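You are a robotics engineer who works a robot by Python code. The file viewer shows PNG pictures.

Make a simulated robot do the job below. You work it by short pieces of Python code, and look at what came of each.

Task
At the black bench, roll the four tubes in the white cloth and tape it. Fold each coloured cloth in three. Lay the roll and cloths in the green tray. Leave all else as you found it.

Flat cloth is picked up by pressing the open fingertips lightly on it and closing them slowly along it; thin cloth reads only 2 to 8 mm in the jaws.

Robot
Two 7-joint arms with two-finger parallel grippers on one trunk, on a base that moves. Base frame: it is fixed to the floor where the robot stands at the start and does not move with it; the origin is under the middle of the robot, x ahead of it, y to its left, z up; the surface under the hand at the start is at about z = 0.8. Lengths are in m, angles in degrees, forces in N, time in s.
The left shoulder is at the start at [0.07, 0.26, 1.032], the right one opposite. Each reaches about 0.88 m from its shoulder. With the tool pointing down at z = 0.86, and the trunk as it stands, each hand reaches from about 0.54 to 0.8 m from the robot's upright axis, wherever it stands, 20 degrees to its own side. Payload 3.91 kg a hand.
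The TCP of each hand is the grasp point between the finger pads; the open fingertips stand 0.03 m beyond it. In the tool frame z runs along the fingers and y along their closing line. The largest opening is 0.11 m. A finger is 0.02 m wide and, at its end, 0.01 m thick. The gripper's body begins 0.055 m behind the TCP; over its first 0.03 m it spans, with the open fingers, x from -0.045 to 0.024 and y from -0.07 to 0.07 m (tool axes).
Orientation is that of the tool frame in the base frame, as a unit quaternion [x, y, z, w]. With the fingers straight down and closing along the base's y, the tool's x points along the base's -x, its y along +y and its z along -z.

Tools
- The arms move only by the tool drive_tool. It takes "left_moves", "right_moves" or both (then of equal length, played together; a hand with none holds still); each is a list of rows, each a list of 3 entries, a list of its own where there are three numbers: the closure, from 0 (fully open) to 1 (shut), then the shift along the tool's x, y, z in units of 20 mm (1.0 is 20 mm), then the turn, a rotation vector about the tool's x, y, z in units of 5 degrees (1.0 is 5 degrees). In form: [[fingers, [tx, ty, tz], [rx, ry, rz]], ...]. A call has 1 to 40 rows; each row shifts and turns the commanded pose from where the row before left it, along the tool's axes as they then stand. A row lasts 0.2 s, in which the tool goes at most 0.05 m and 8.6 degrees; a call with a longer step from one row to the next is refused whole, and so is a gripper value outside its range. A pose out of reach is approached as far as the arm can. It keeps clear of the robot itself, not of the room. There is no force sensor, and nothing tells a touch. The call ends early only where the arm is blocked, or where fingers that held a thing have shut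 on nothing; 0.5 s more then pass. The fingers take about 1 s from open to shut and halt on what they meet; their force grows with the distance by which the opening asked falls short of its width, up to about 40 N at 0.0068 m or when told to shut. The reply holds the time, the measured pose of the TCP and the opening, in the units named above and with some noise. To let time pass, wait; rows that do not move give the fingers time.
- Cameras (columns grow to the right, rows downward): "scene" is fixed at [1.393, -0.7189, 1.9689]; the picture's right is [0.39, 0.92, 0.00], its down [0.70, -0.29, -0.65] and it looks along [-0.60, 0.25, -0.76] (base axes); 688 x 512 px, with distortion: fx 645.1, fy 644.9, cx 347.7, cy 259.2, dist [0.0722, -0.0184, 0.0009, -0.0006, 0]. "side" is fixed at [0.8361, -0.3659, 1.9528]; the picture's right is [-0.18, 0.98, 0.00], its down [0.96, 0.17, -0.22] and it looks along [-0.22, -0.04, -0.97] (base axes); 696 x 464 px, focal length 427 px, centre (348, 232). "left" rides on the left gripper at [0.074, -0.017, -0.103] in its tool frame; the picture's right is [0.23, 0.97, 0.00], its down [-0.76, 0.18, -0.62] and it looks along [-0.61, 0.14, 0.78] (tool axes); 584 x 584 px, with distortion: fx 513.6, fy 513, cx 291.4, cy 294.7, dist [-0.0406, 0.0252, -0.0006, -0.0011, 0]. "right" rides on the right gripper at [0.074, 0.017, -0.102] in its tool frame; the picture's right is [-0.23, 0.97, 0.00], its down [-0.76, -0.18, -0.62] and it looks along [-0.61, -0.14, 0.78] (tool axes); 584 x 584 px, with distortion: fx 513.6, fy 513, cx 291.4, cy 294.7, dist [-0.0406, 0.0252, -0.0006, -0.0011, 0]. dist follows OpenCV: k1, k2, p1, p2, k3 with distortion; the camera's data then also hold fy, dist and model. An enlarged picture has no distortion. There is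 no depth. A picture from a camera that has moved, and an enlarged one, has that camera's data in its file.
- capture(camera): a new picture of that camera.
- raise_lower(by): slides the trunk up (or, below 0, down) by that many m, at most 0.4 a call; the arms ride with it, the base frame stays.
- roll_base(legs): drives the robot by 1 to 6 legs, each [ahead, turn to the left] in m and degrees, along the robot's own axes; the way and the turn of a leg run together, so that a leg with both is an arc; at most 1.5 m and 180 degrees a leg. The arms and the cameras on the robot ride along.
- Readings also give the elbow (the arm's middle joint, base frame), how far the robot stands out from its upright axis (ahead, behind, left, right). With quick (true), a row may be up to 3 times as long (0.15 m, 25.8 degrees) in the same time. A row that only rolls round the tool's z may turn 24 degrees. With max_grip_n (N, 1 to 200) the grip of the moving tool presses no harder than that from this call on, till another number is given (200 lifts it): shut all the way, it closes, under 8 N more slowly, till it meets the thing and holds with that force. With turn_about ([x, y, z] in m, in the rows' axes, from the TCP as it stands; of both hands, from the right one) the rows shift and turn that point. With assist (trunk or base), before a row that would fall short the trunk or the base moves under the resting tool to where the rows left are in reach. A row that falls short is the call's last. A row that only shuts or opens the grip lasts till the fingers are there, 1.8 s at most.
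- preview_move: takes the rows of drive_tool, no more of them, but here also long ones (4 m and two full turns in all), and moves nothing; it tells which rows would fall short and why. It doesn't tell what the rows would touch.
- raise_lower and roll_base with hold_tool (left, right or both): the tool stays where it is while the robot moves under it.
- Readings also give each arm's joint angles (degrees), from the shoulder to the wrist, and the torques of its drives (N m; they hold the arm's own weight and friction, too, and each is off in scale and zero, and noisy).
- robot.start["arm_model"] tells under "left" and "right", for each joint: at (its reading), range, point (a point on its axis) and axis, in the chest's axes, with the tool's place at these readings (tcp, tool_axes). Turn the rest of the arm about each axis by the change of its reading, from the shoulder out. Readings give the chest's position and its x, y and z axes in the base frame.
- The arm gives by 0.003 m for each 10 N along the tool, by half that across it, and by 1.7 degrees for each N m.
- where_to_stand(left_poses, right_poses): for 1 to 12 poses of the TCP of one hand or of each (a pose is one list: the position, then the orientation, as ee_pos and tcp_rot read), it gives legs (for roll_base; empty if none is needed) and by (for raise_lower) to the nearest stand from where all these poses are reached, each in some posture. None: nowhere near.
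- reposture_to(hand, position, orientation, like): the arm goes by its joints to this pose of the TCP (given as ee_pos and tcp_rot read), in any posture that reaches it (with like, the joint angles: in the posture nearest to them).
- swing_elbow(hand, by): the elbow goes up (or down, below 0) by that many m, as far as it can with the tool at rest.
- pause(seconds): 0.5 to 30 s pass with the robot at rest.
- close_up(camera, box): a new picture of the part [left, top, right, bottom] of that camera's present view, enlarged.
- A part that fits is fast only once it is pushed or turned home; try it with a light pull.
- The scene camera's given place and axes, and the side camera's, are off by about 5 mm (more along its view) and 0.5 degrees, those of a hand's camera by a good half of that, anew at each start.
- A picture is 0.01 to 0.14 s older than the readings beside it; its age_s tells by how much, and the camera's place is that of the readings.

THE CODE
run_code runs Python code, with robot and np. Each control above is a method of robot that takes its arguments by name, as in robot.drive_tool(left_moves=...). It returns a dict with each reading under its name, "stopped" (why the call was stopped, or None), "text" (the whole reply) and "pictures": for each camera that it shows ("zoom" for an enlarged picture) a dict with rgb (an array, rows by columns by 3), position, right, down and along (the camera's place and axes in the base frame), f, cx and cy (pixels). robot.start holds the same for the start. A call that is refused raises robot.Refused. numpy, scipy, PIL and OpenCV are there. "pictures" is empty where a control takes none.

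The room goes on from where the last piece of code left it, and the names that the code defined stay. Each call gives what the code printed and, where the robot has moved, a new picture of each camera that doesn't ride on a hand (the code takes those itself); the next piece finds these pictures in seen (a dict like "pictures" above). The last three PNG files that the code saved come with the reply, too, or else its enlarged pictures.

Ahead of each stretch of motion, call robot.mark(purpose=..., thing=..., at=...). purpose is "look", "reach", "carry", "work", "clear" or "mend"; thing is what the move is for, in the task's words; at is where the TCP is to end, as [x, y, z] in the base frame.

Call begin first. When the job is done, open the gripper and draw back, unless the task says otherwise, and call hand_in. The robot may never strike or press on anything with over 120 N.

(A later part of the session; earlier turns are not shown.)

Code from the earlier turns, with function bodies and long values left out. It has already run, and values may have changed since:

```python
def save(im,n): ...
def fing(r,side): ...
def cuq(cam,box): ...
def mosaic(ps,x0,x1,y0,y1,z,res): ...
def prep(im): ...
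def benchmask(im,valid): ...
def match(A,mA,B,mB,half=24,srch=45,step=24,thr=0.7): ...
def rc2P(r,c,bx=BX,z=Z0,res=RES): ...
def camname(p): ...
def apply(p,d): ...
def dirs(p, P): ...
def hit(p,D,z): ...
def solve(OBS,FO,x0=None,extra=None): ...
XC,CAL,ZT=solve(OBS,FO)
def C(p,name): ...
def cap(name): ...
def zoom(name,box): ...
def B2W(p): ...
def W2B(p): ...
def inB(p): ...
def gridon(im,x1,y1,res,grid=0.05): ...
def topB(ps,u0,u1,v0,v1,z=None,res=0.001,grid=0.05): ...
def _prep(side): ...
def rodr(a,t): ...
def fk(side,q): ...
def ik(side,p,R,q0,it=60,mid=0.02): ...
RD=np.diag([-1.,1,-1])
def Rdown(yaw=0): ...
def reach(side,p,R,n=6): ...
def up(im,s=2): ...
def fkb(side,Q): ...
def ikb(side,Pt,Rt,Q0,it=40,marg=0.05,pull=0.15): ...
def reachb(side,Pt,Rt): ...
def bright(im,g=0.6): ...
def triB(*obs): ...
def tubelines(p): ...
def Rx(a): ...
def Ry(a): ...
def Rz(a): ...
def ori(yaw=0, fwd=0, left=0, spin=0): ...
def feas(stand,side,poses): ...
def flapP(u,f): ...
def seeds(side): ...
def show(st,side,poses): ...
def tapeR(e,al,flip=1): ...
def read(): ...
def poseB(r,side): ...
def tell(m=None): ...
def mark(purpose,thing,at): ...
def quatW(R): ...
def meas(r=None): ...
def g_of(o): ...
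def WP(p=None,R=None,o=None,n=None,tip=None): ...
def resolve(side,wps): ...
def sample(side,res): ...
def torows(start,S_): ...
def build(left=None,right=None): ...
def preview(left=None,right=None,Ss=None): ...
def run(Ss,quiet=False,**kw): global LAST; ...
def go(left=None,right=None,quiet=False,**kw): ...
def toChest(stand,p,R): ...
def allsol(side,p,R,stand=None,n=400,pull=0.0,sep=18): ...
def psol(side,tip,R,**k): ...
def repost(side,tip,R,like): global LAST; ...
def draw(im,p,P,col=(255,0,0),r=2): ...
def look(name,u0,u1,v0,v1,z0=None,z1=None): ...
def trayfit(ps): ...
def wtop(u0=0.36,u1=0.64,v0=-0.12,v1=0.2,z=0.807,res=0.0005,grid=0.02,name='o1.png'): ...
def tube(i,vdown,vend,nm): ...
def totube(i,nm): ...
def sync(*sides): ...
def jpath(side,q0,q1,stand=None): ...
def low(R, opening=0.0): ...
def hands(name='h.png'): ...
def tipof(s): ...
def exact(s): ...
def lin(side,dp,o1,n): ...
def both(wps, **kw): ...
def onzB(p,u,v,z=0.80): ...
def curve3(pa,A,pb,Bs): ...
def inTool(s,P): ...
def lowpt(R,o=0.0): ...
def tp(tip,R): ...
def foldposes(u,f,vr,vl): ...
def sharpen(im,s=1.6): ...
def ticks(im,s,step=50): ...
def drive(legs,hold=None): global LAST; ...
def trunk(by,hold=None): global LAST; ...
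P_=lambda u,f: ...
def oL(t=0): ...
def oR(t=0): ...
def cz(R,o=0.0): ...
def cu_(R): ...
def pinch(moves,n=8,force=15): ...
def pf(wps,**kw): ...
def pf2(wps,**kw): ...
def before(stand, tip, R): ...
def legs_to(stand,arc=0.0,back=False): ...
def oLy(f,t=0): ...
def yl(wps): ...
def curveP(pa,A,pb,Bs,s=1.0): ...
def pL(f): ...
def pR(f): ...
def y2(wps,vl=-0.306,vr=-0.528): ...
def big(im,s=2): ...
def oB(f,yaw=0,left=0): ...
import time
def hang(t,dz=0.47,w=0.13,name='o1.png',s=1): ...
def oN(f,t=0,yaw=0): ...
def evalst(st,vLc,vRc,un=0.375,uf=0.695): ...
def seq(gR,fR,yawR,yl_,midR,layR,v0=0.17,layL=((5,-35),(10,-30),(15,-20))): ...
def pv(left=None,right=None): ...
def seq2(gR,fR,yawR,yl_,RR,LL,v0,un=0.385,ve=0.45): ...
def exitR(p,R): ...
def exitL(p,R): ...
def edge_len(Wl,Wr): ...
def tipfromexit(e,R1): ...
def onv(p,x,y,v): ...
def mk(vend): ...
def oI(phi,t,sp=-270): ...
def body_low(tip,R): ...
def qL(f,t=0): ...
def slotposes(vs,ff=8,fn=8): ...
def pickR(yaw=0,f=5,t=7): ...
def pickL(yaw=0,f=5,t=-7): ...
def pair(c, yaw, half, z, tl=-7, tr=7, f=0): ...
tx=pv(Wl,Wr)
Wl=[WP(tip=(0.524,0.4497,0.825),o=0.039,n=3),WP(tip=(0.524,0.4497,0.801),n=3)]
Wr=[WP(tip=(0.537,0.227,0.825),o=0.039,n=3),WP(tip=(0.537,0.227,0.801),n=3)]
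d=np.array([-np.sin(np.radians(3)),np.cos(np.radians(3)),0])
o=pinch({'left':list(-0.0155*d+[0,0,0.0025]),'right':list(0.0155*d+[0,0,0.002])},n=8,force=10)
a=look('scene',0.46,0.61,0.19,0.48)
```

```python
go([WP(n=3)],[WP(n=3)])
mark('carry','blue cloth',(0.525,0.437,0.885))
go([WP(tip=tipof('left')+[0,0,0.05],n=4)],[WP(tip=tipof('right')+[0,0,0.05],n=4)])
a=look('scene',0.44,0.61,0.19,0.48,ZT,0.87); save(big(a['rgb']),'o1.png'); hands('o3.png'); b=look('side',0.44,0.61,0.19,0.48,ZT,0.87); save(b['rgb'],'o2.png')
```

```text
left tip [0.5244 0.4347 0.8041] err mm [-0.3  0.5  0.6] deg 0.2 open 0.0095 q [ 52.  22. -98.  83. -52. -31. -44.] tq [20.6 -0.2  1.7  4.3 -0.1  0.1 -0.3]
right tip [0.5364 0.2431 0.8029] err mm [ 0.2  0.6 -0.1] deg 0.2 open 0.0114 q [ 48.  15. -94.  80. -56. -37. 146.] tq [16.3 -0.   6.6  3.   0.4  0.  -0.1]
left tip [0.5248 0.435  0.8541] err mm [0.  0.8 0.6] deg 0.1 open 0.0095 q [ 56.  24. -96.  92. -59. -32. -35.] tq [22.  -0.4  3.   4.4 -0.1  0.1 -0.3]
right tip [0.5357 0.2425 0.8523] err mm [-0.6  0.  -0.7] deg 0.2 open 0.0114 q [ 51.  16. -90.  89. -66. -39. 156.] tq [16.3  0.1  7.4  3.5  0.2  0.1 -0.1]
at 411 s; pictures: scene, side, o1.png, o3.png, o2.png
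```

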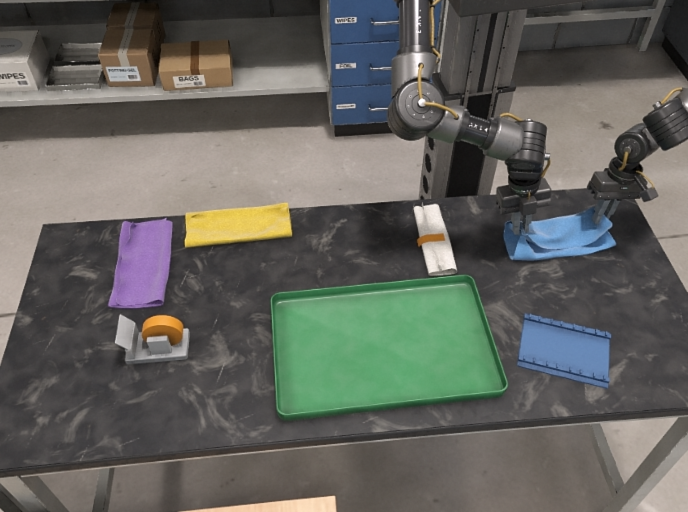

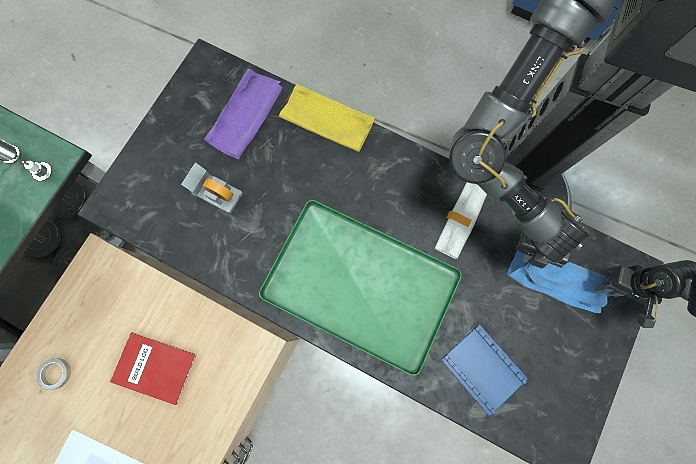

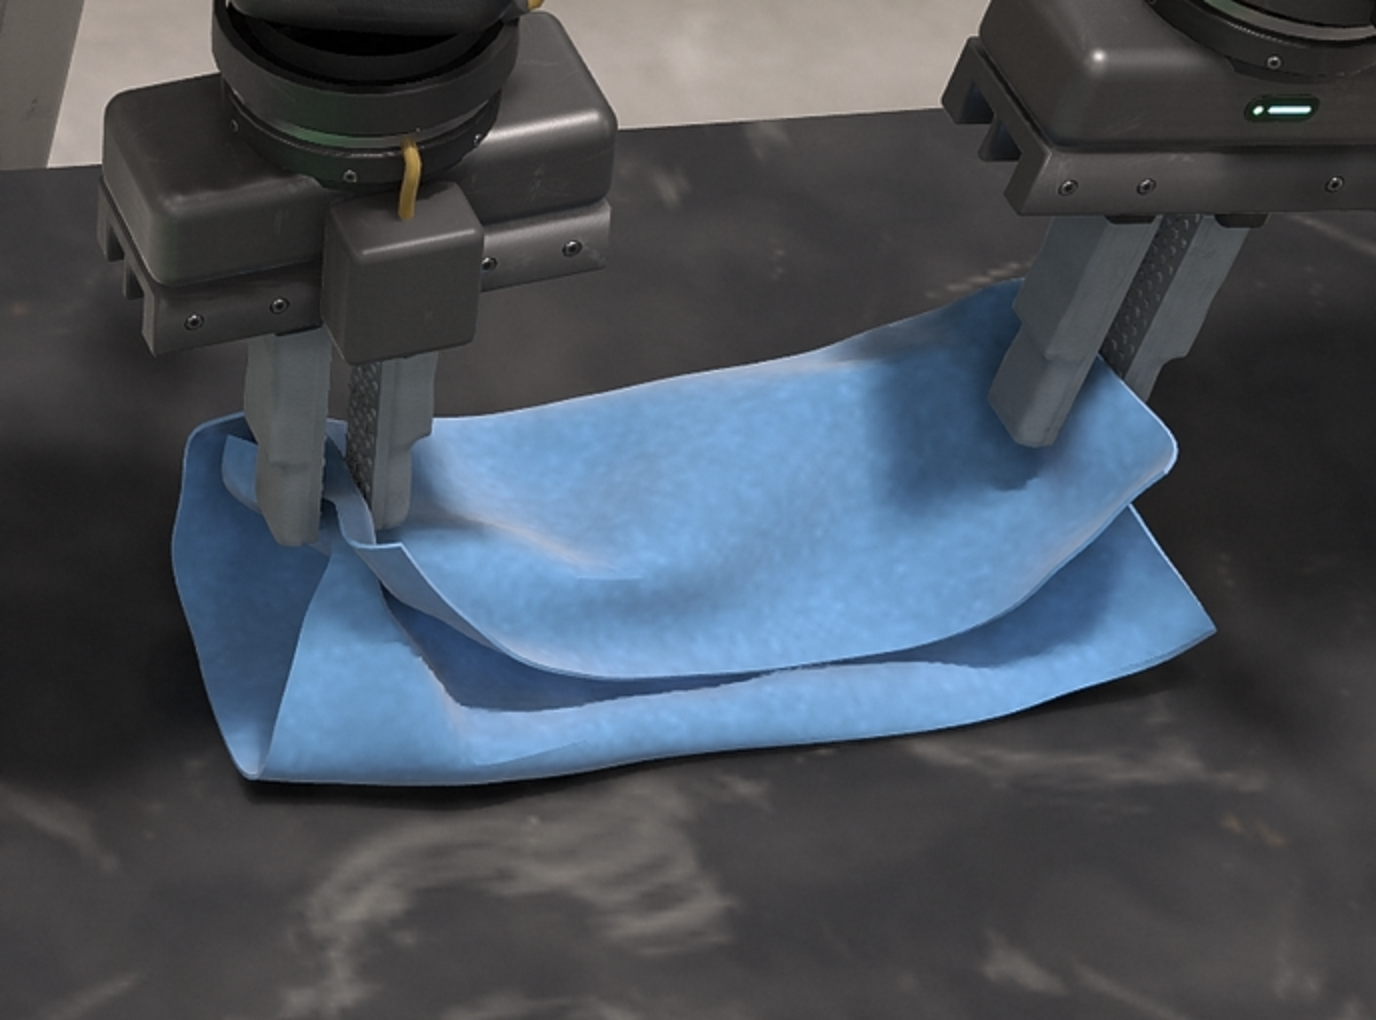

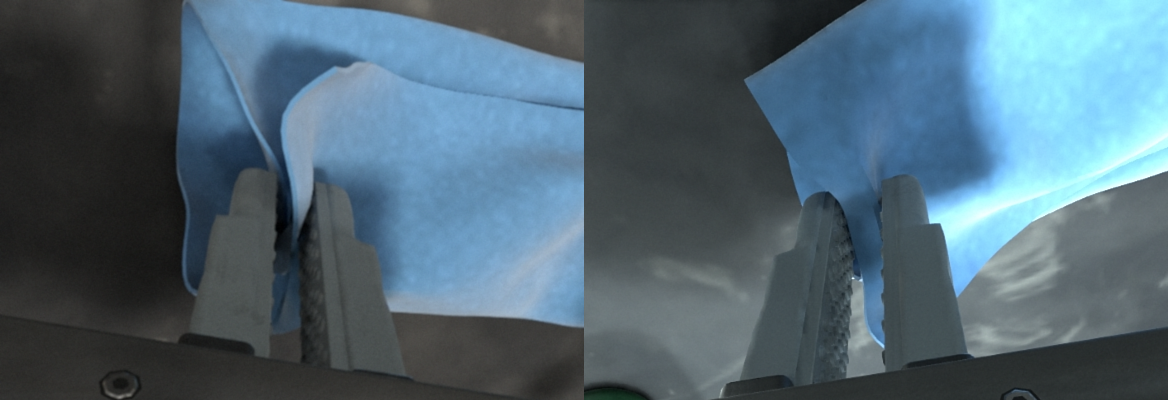

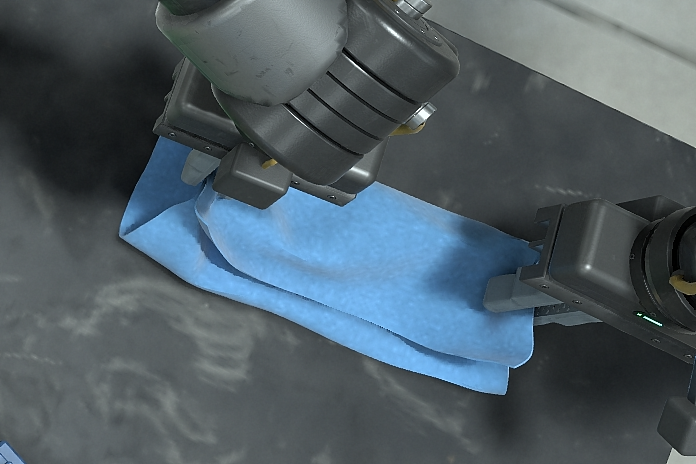

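```python
tl,tr=tipof('left'),tipof('right')
Wl=[WP(tip=(tl[0],tl[1]+0.002,0.809),n=5),WP(tip=tl*[1,1,0]+0.013*d+[0,0,0.810],o=0.032,n=3),WP(tip=tl*[1,1,0]+0.05*d+[0,0,0.809],n=4),WP(tip=tl*[1,1,0]+0.056*d+[0,0,0.85],n=3)]
Wr=[WP(tip=(tr[0],tr[1]-0.002,0.808),n=5),WP(tip=tr*[1,1,0]-0.013*d+[0,0,0.809],o=0.032,n=3),WP(tip=tr*[1,1,0]-0.05*d+[0,0,0.808],n=4),WP(tip=tr*[1,1,0]-0.056*d+[0,0,0.85],n=3)]
tx=pv(Wl,Wr); print(tx)
if 'every row' in tx:
    mark('mend','blue cloth',(0.52,0.493,0.88))
    go(Wl,Wr); time.sleep(1)
    a=look('scene',0.44,0.61,0.19,0.48,ZT,0.83); save(big(a['rgb']),'o2.png'); hands('o3.png'); a,b=wtop(0.44,0.64,0.17,0.51,z=0.803,res=0.0005)
```

```text
every row is in reach
left tip [0.5217 0.4906 0.8502] err mm [-0.   0.5  0.2] deg 0.3 open 0.0323 q [ 56.  31. -97.  93. -56. -29. -41.] tq [21.   0.8  2.6  4.4 -0.   0.1 -0.3]
right tip [0.5397 0.1876 0.8494] err mm [ 0.5  1.1 -0.6] deg 0.2 open 0.0327 q [ 52.  24. -91.  94. -63. -38. 152.] tq [16.7  2.5  7.   2.8  0.2  0.  -0. ]
at 415 s; pictures: scene, side, o2.png, o3.png, o1.png
```

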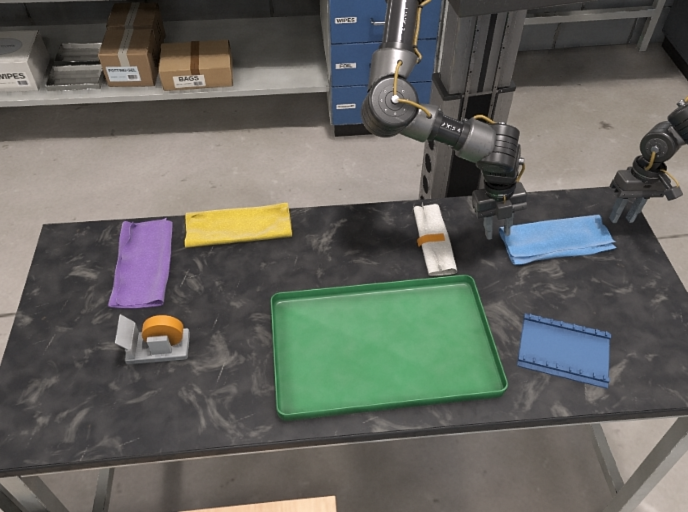

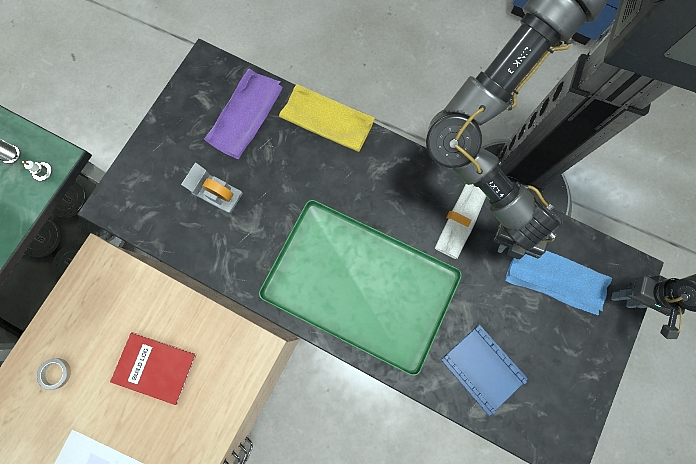

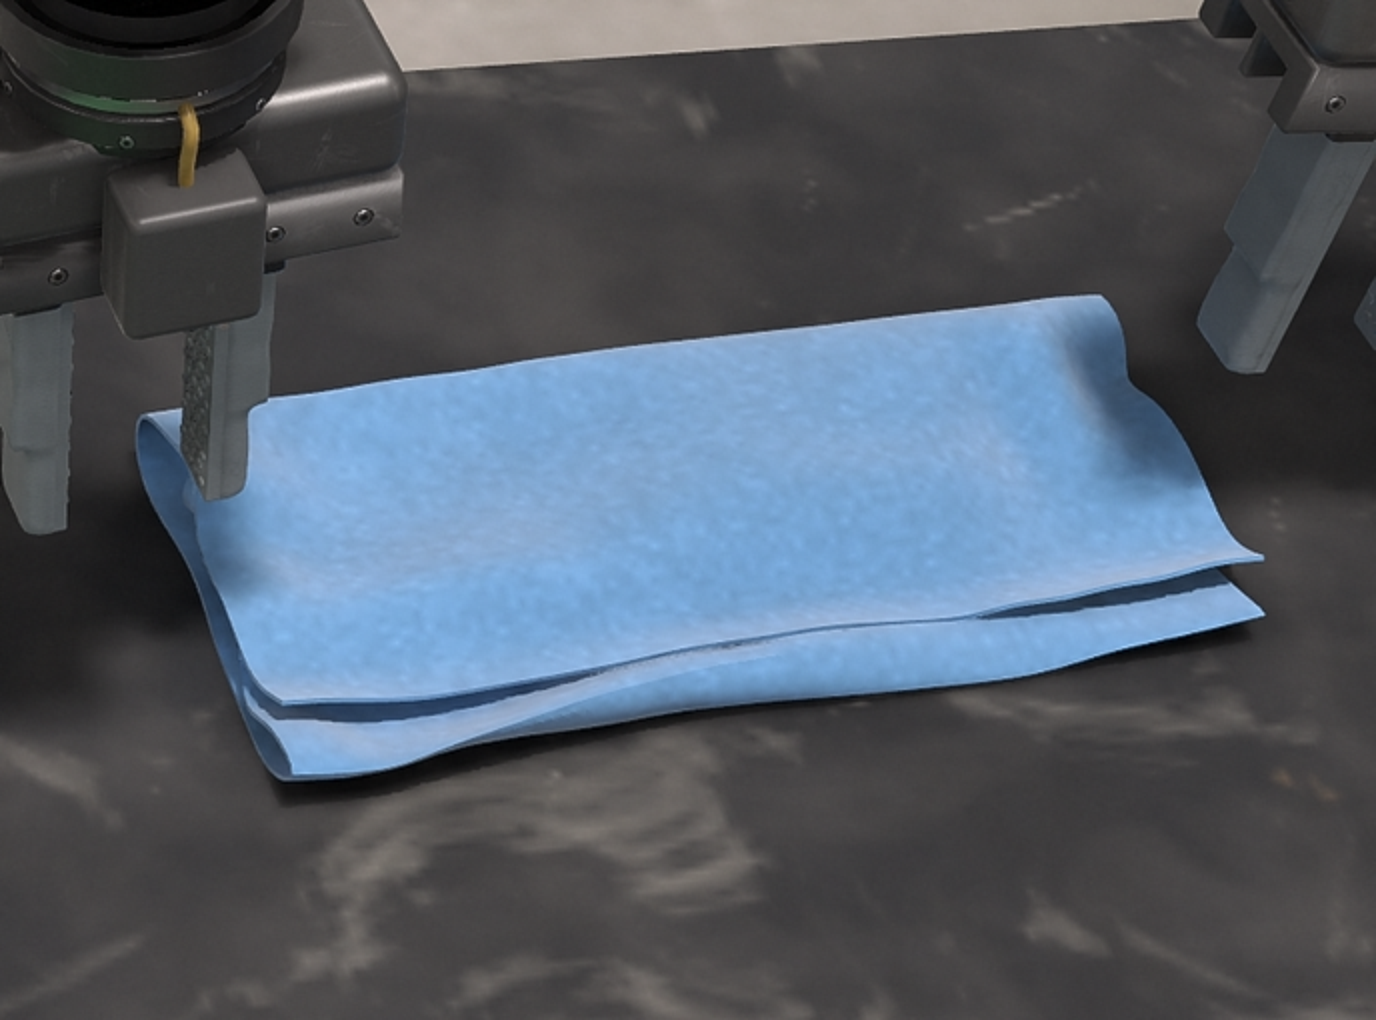

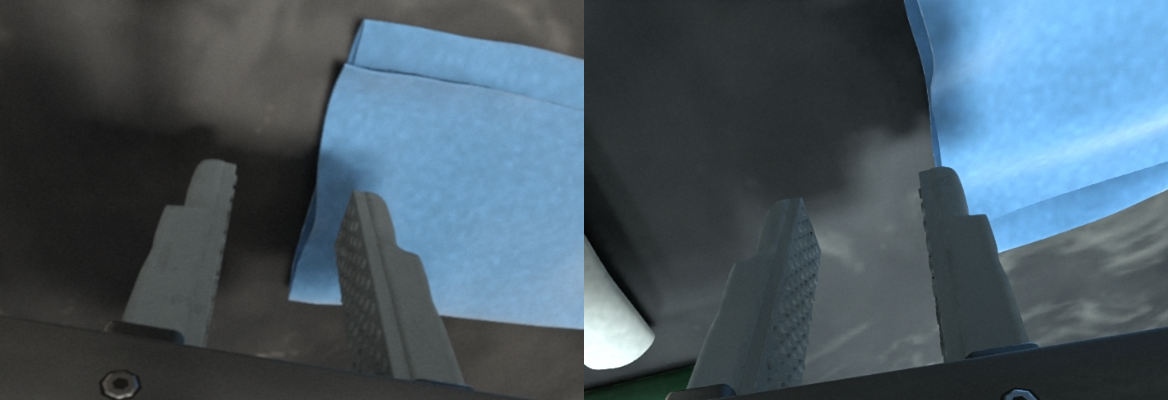

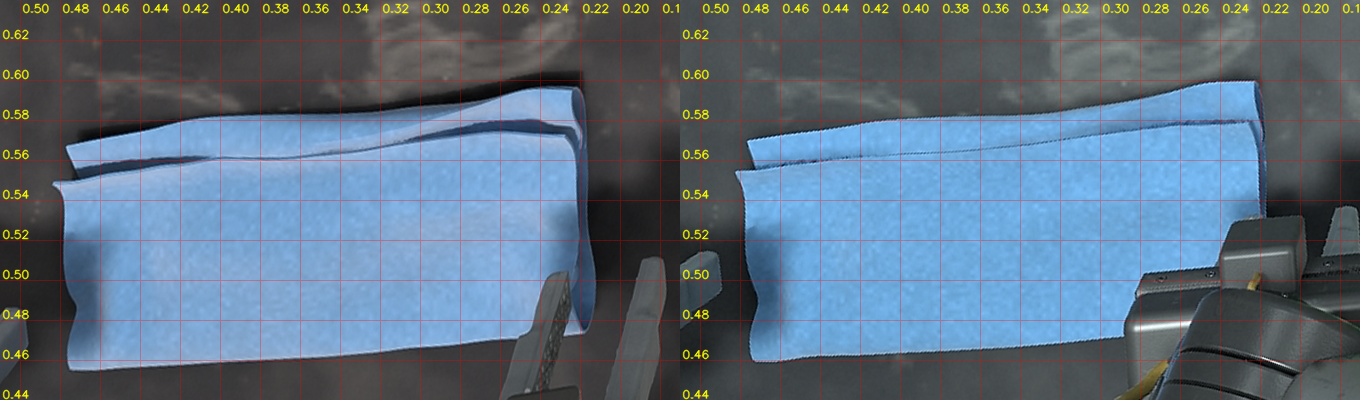

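```python
def pairH(c,yaw,half,z,lean=0,sl=-90,sr=90,fl=0,fr=0):
    # grips on a long edge; at yaw 0 the edge runs along v, left grip at +half, closing along u; lean>0: fingers point to +u; fl,fr: fingers point along the edge to -v
    d=np.array([-np.sin(np.radians(yaw)),np.cos(np.radians(yaw)),0]); c=np.array([c[0],c[1],z])
    return (c+half*d,Rz(yaw)@Ry(-lean)@Rx(-fl)@Rz(sl)@RD),(c-half*d,Rz(yaw)@Ry(-lean)@Rx(-fr)@Rz(sr)@RD)
def mkW(lst,stand=None):
    Wl,Wr=[],[]
    for (l,r_),n in lst:
        if stand: l,r_=before(stand,*l),before(stand,*r_)
        Wl.append(WP(tip=l[0],R=l[1],n=n)); Wr.append(WP(tip=r_[0],R=r_[1],n=n))
    return Wl,Wr
for T1 in ((0.275,-0.02,15,1.426),(0.275,-0.04,15,1.40),(0.26,0.0,10,1.40)):
  for sl in (-90,-270):
    for lean,fl,fr in ((20,10,15),(10,10,15)):
        A=mkW([(pairH((0.484,0.345),4,0.085,0.85,4,sl),11),(pairH((0.484,0.345),4,0.085,0.803,4,sl),3),(pairH((0.52,0.345),8,0.085,0.89,10,sl),4),(pairH((0.57,0.33),45,0.085,0.97,15,sl,90,fl/2,fr/2),6)])
        B=mkW([(pairH((0.787,0.07),91.5,0.085,0.95,lean,sl,90,fl,fr),7),(pairH((0.787,0.07),91.5,0.085,0.90,lean,sl,90,fl,fr),2),(pairH((0.787,0.016),91.5,0.085,0.815,lean,sl,90,fl,fr),4),(pairH((0.787,-0.03),91.5,0.085,0.85,lean,sl,90,fl,fr),3)],T1)
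        print(T1,sl,lean,pv(A[0]+B[0],A[1]+B[1])[:130].replace('\n',' '))
```

```text
(0.275, -0.02, 15, 1.426) -90 20 left hand would fall short: row 30, 31, 32, 33, 35, 36, 37, 38, 39, 40 (row 30: joint 5, 7 at its end (1 is at the shoulder); shor
(0.275, -0.02, 15, 1.426) -90 10 left hand would fall short: row 31, 37, 38, 39, 40 (row 31: joint 5, 7 at its end (1 is at the shoulder); short by 0.008 m and 2.0
(0.275, -0.02, 15, 1.426) -270 20 left hand would fall short: row 35, 36, 37, 38, 39, 40 (row 35: the arm would meet the robot's body; short by 0.025 m and 0.0 degr
(0.275, -0.02, 15, 1.426) -270 10 left hand would fall short: row 37, 38, 39, 40 (row 37: the arm would meet the robot's body; short by 0.015 m and 0.0 degrees; no 
(0.275, -0.04, 15, 1.4) -90 20 left hand would fall short: row 30, 31, 32, 33, 34, 37, 38, 39, 40 (row 30: joint 5, 7 at its end (1 is at the shoulder); short by
(0.275, -0.04, 15, 1.4) -90 10 left hand would fall short: row 31, 32, 33, 39, 40 (row 31: joint 5, 7 at its end (1 is at the shoulder); short by 0.017 m and 7.0
(0.275, -0.04, 15, 1.4) -270 20 left hand would fall short: row 36, 37, 38, 39, 40 (row 36: the arm would meet the robot's body; short by 0.011 m and 0.0 degrees;
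(0.275, -0.04, 15, 1.4) -270 10 left hand would fall short: row 39, 40 (row 39: the arm would meet the robot's body; short by 0.024 m and 0.0 degrees; the last po
(0.26, 0.0, 10, 1.4) -90 20 left hand would fall short: row 30, 31, 32, 33, 34, 36, 37, 38, 39, 40 (row 30: joint 5, 7 at its end (1 is at the shoulder); shor
(0.26, 0.0, 10, 1.4) -90 10 left hand would fall short: row 31, 32, 33, 38, 39, 40 (row 31: joint 5, 7 at its end (1 is at the shoulder); short by 0.028 m and
(0.26, 0.0, 10, 1.4) -270 20 left hand would fall short: row 36, 37, 38, 39, 40 (row 36: the arm would meet the robot's body; short by 0.027 m and 0.0 degrees;
(0.26, 0.0, 10, 1.4) -270 10 left hand would fall short: row 38, 39, 40 (row 38: the arm would meet the robot's body; short by 0.017 m and 0.0 degrees; no clea
at 415 s; pictures: scene, side
```

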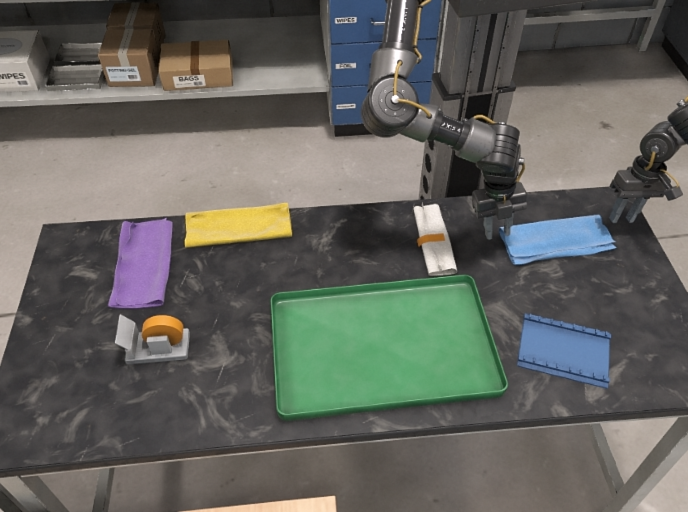

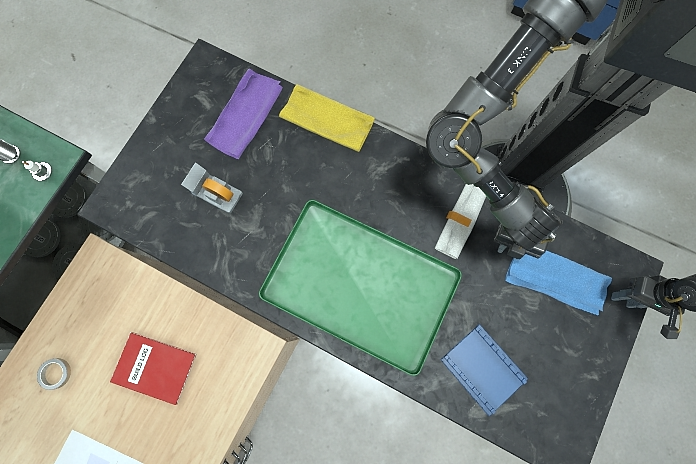

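```python
def pairH(c,yaw,half,z,ll=0,lr=0,fl=0,fr=0,sl=-270,sr=90):
    d=np.array([-np.sin(np.radians(yaw)),np.cos(np.radians(yaw)),0]); c=np.array([c[0],c[1],z])
    return (c+half*d,Rz(yaw)@Ry(-ll)@Rx(-fl)@Rz(sl)@RD),(c-half*d,Rz(yaw)@Ry(-lr)@Rx(-fr)@Rz(sr)@RD)
for T1 in ((0.27,-0.02,10,1.41),(0.27,-0.06,15,1.41),(0.27,-0.08,12,1.41),(0.25,-0.04,10,1.39)):
    for ll,lr,fl,fr in ((0,15,10,20),(5,15,5,20),(-8,15,10,20)):
        A=mkW([(pairH((0.484,0.345),4,0.085,0.85,4,4),11),(pairH((0.484,0.345),4,0.085,0.803,4,4),3),(pairH((0.52,0.345),8,0.085,0.89,5,8),4),(pairH((0.57,0.34),45,0.085,0.96,ll,lr,fl/2,fr/2),6)])
        B=mkW([(pairH((0.787,0.07),91.5,0.085,0.95,ll,lr,fl,fr),7),(pairH((0.787,0.07),91.5,0.085,0.90,ll,lr,fl,fr),2),(pairH((0.787,0.016),91.5,0.085,0.815,ll,lr,fl,fr),4),(pairH((0.787,-0.02),91.5,0.085,0.85,ll,lr,fl,fr),3)],T1)
        print(T1,ll,fl,pv(A[0]+B[0],A[1]+B[1])[:130].replace('\n',' '))
```

```text
(0.27, -0.02, 10, 1.41) 0 10 every row is in reach
(0.27, -0.02, 10, 1.41) 5 5 every row is in reach
(0.27, -0.02, 10, 1.41) -8 10 every row is in reach
(0.27, -0.06, 15, 1.41) 0 10 every row is in reach
(0.27, -0.06, 15, 1.41) 5 5 every row is in reach
(0.27, -0.06, 15, 1.41) -8 10 every row is in reach
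(0.27, -0.08, 12, 1.41) 0 10 every row is in reach
(0.27, -0.08, 12, 1.41) 5 5 every row is in reach
(0.27, -0.08, 12, 1.41) -8 10 every row is in reach
(0.25, -0.04, 10, 1.39) 0 10 every row is in reach
(0.25, -0.04, 10, 1.39) 5 5 every row is in reach
(0.25, -0.04, 10, 1.39) -8 10 every row is in reach
at 415 s; pictures: scene, side
```

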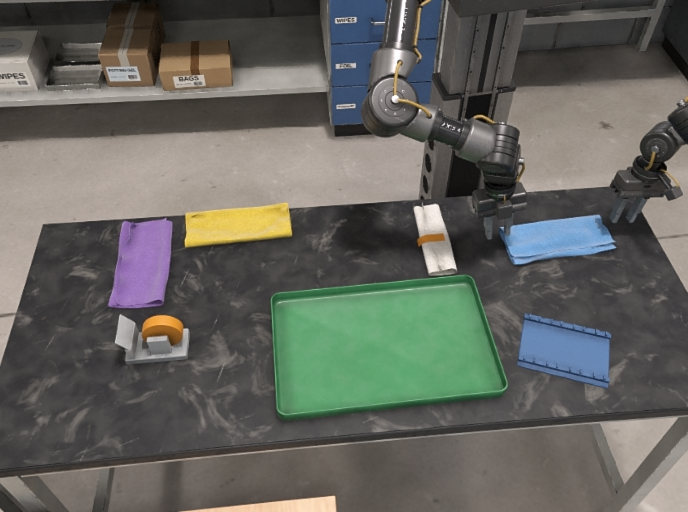

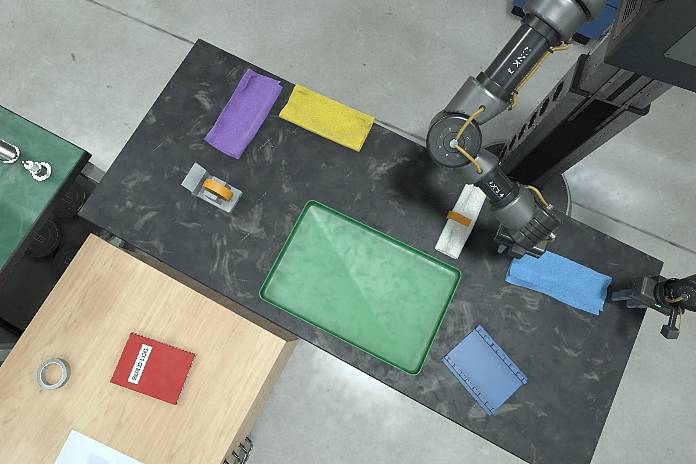

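```python
Wl,Wr=mkW([(pairH((0.485,0.345),4,0.085,0.84,4,4),11),(pairH((0.485,0.345),4,0.085,0.802,4,4),4)])
for w in Wl+Wr: w['o']=0.04
tx=pv(Wl,Wr); print(tx)
if 'every row' in tx:
    mark('reach','blue cloth',(0.477,0.43,0.832))
    go(Wl,Wr); hands('o3.png'); a=look('scene',0.44,0.61,0.19,0.48,ZT,0.83); save(big(a['rgb']),'o2.png')
```

```text
every row is in reach
left tip [0.4786 0.4303 0.8029] err mm [-0.4  0.6  0.9] deg 0.3 open 0.0384 q [  60.   14. -119.   89.  -51.  -31. -111.] tq [20.6 -0.8  1.3  3.9 -0.2 -0.  -0.3]
right tip [0.4909 0.2615 0.8018] err mm [-0.1  1.3 -0.2] deg 0.1 open 0.0384 q [  57.    3. -114.   80.  -58.  -32.   79.] tq [16.7 -1.   5.3  2.4  0.  -0.  -0.1]
at 420 s; pictures: scene, side, o3.png, o2.png
```

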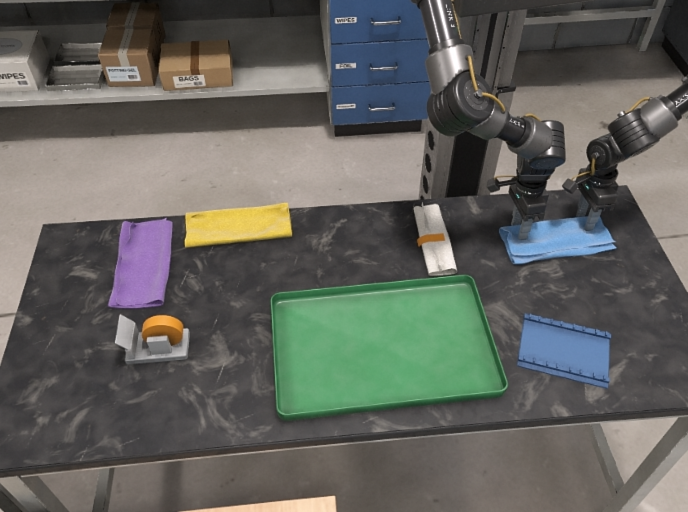

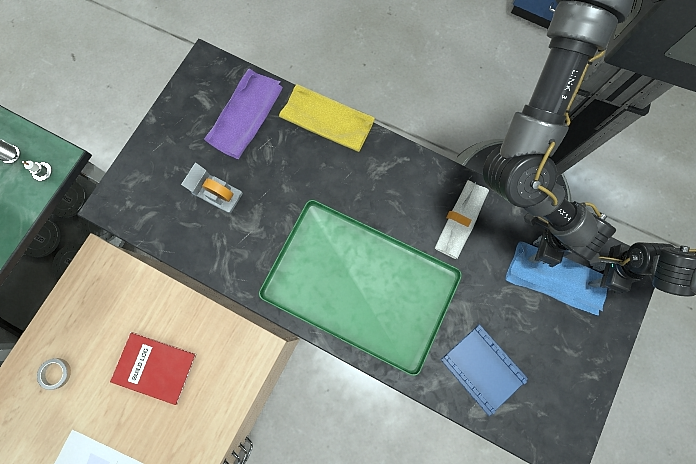

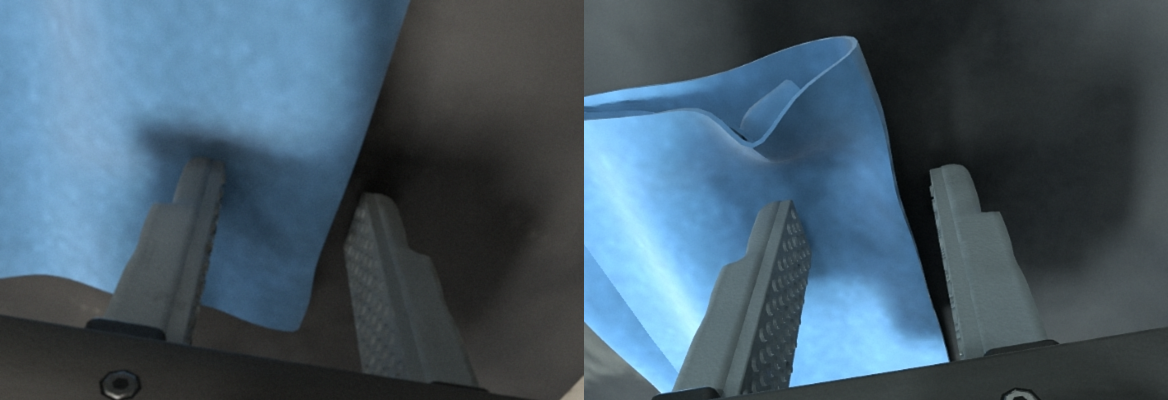

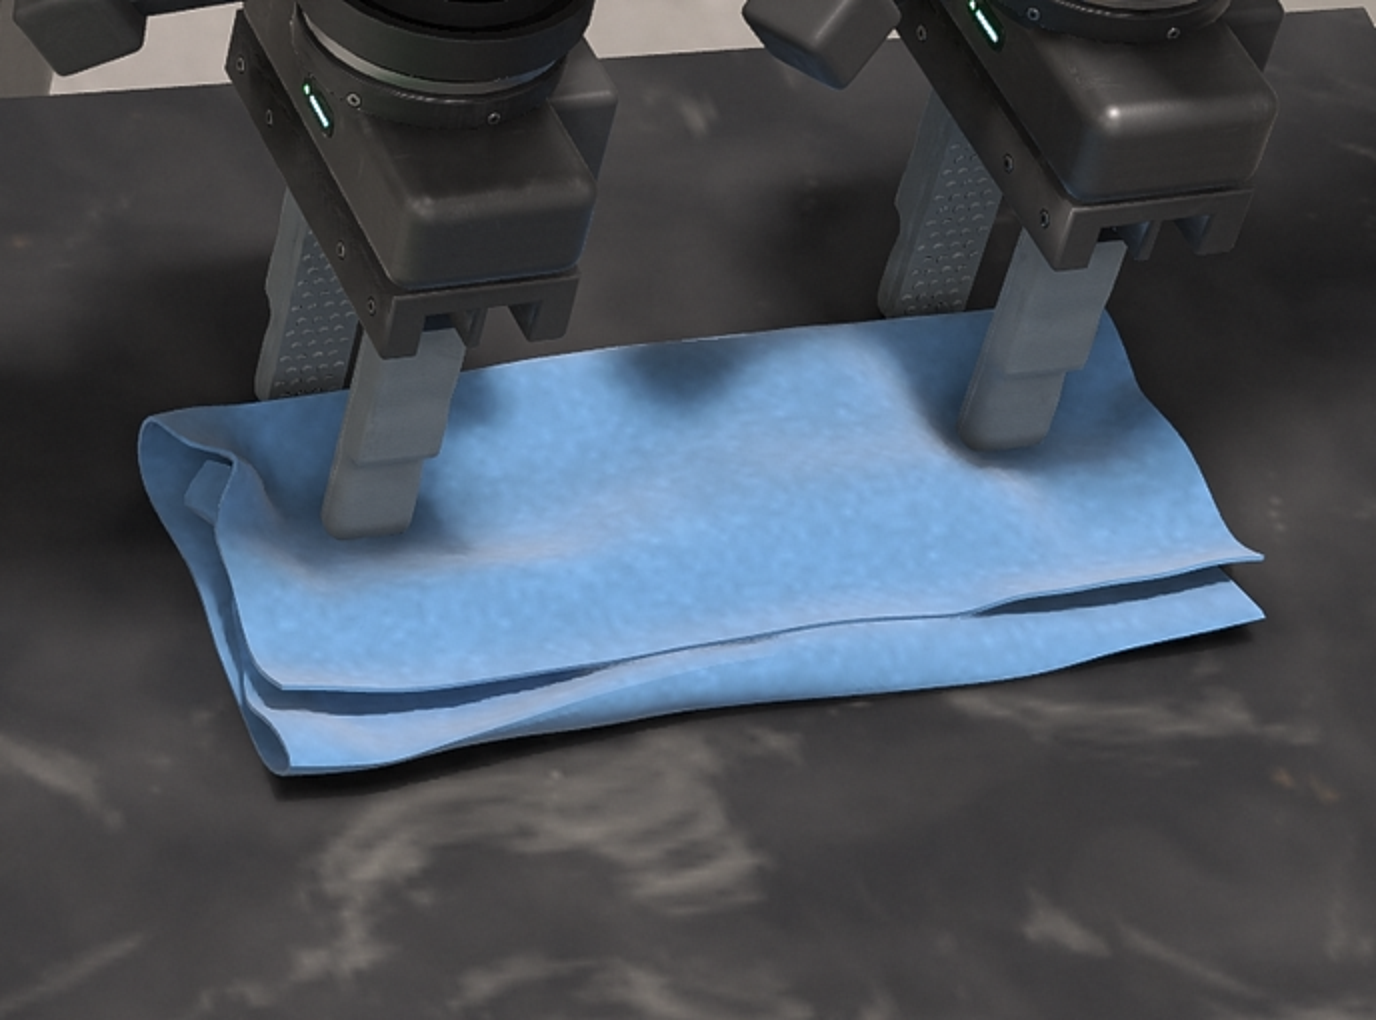

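```python
e4=np.array([np.cos(np.radians(4)),np.sin(np.radians(4)),0])
mark('reach','blue cloth',(0.493,0.431,0.832))
Ss={'left':lin('left',[0,0,-0.0006],0.04,1),'right':lin('right',[0,0,-0.0016],0.04,1)}
for s in Ss:
    p,R,g=Ss[s][-1]; g1=g_of(0.0); Ss[s]+=[(p+(0.016*e4+[0,0,0.001])*(k+1)/8,R,g+(g1-g)*(k+1)/8) for k in range(8)]; Ss[s]+=[Ss[s][-1]]*2
run(Ss,max_grip_n=12)
if min(meas()['left'][2],meas()['right'][2])>0.002:
    mark('carry','blue cloth',(0.53,0.43,0.90))
    Wl,Wr=mkW([(pairH((0.51,0.346),4,0.085,0.84,4,6),3),(pairH((0.535,0.346),6,0.085,0.905,4,8),4)])
    go(Wl,Wr)
hands('o3.png'); a=look('scene',0.46,0.61,0.19,0.48,ZT,0.92); save(big(a['rgb']),'o2.png')
```

```text
left tip [0.4941 0.4305 0.8034] err mm [-0.9 -0.3  1. ] deg 0.2 open 0.0023 q [  61.   14. -118.   86.  -51.  -29. -113.] tq [20.7 -1.4  1.5  3.3 -0.1 -0.1 -0.3]
right tip [0.5065 0.263  0.8024] err mm [-0.6  1.7  1. ] deg 0.4 open 0.0042 q [  58.    3. -114.   78.  -57.  -31.   77.] tq [17.2 -0.2  6.   0.8  0.  -0.2  0. ]
left tip [0.5254 0.4316 0.9051] err mm [-0.7  1.1  0.1] deg 0.1 open 0.0023 q [  72.   16. -112.   98.  -64.  -25. -100.] tq [24.1 -1.7  3.2  3.5 -0.4  0.1 -0.3]
right tip [0.5436 0.2625 0.9051] err mm [-0.4  1.1  0.1] deg 0.2 open 0.0023 q [  69.    6. -108.   93.  -70.  -30.   88.] tq [17.9 -0.8  7.2  1.5  0.2  0.1 -0.1]
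at 425 s; pictures: scene, side, o3.png, o2.png
```

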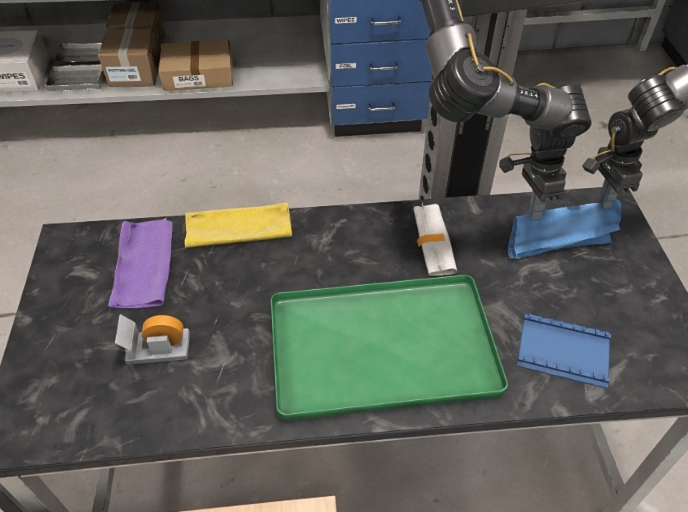

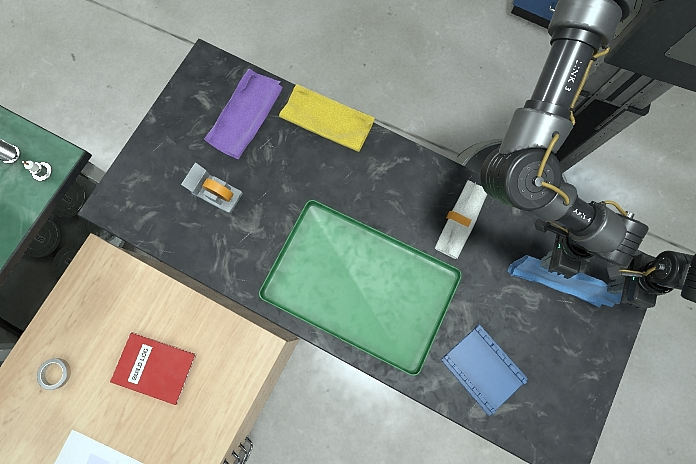

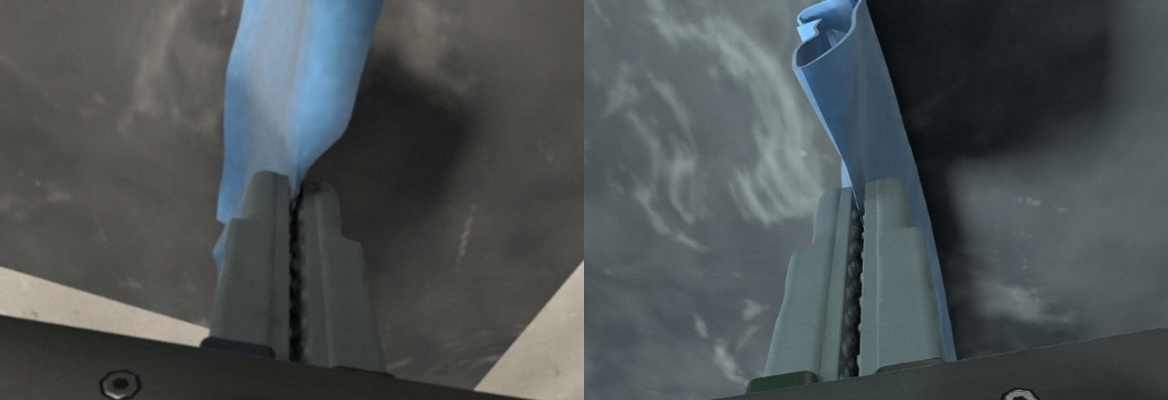

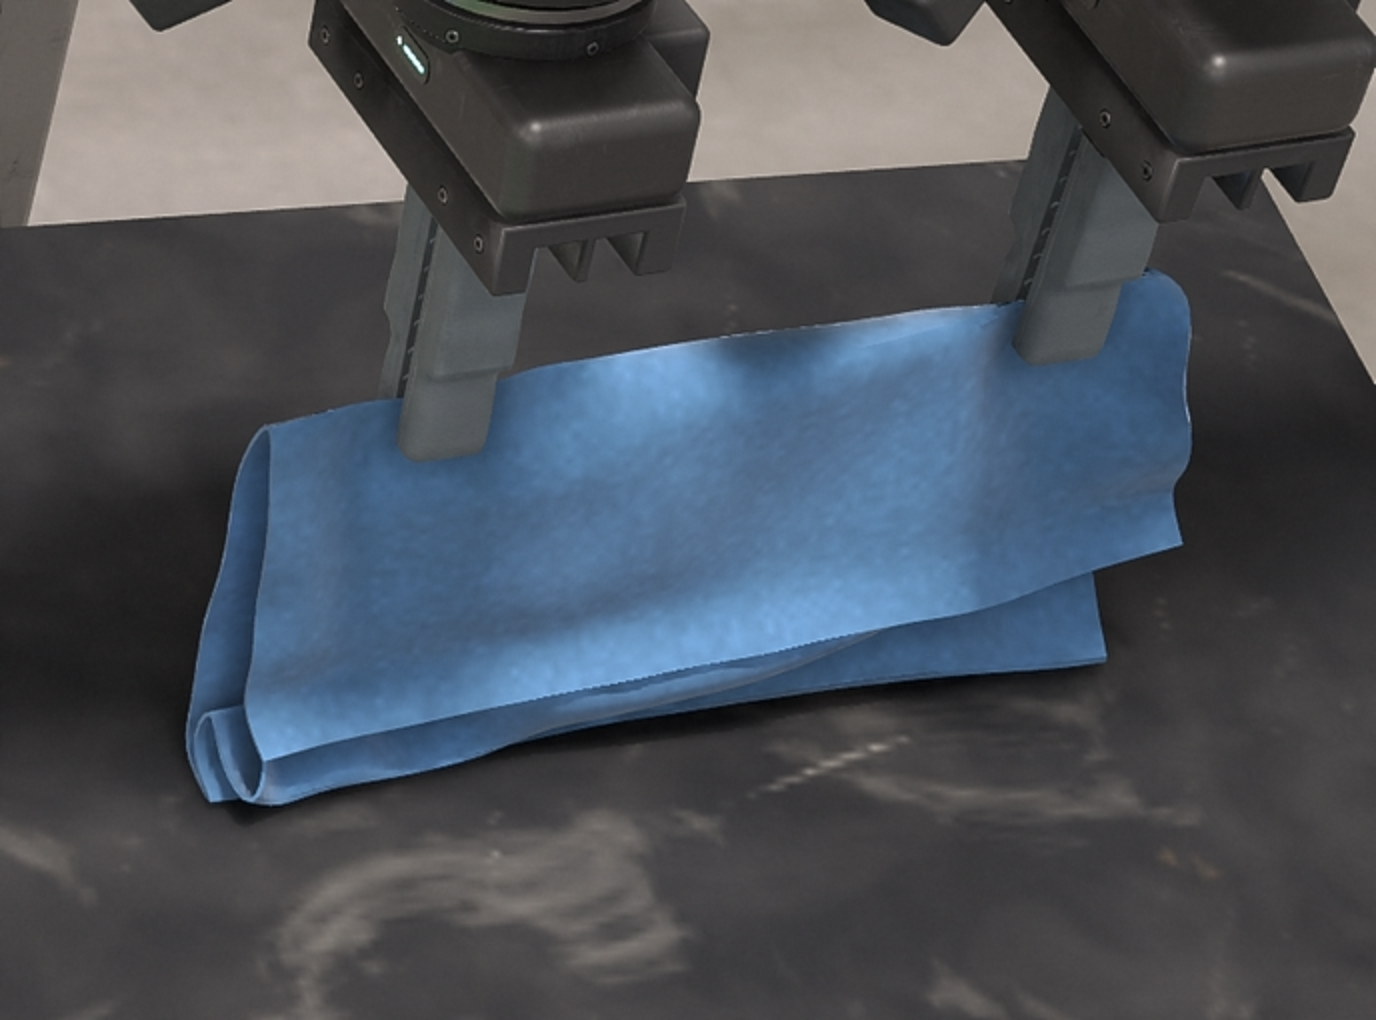

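```python
import inspect
tell()
a=look('scene',0.40,0.66,0.17,0.52,0.79,0.94); save(a['rgb'],'a.png')
b=look('side',0.40,0.66,0.17,0.52,0.79,0.94); save(b['rgb'],'b.png')
hands('h.png')
```

```text
left tcp [0.5233 0.4314 0.935 ] tip [0.5254 0.4316 0.9051] z [ 0.07  0.01 -1.  ] y [-0.99 -0.11 -0.07] open 0.0023 q [  72.   16. -112.   98.  -64.  -25. -100.]
right tcp [0.5394 0.2621 0.9348] tip [0.5436 0.2625 0.9051] z [ 0.14  0.01 -0.99] y [-0.98 -0.1  -0.14] open 0.0023 q [  69.    6. -108.   93.  -70.  -30.   88.]
stand [0.108 0.26  6.787 1.426] t 424.7
at 425 s; pictures: a.png, b.png, h.png
```

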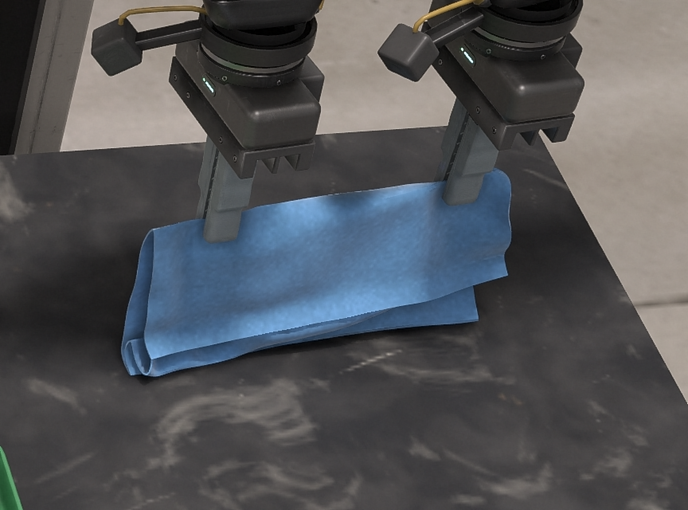

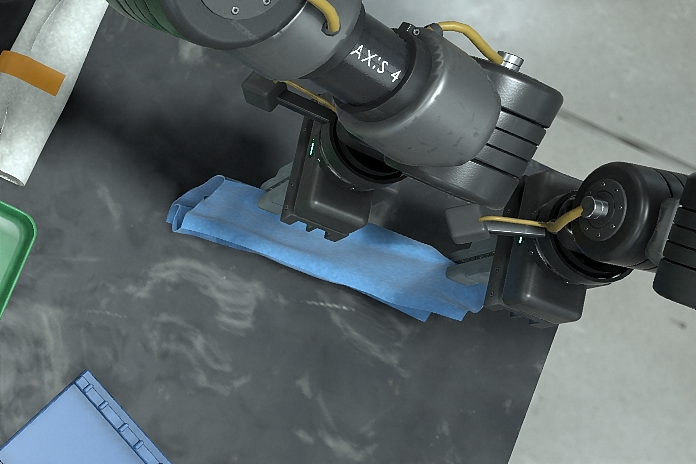

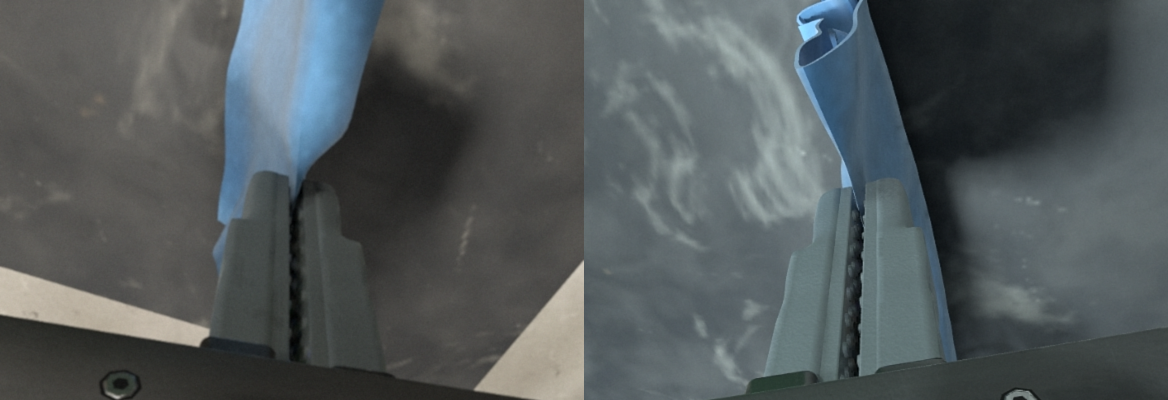

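```python
a=look('scene',0.50,0.60,0.19,0.30,0.795,0.90); save(a['rgb'],'a.png')
b=look('side',0.50,0.60,0.19,0.30,0.795,0.90); save(b['rgb'],'b.png')
r_=cap('right'); save(r_['rgb'],'c.png')
print(a['rgb'].shape,b['rgb'].shape)
```

```text
(510, 688, 3) (464, 696, 3)
at 425 s; pictures: a.png, b.png, c.png
```

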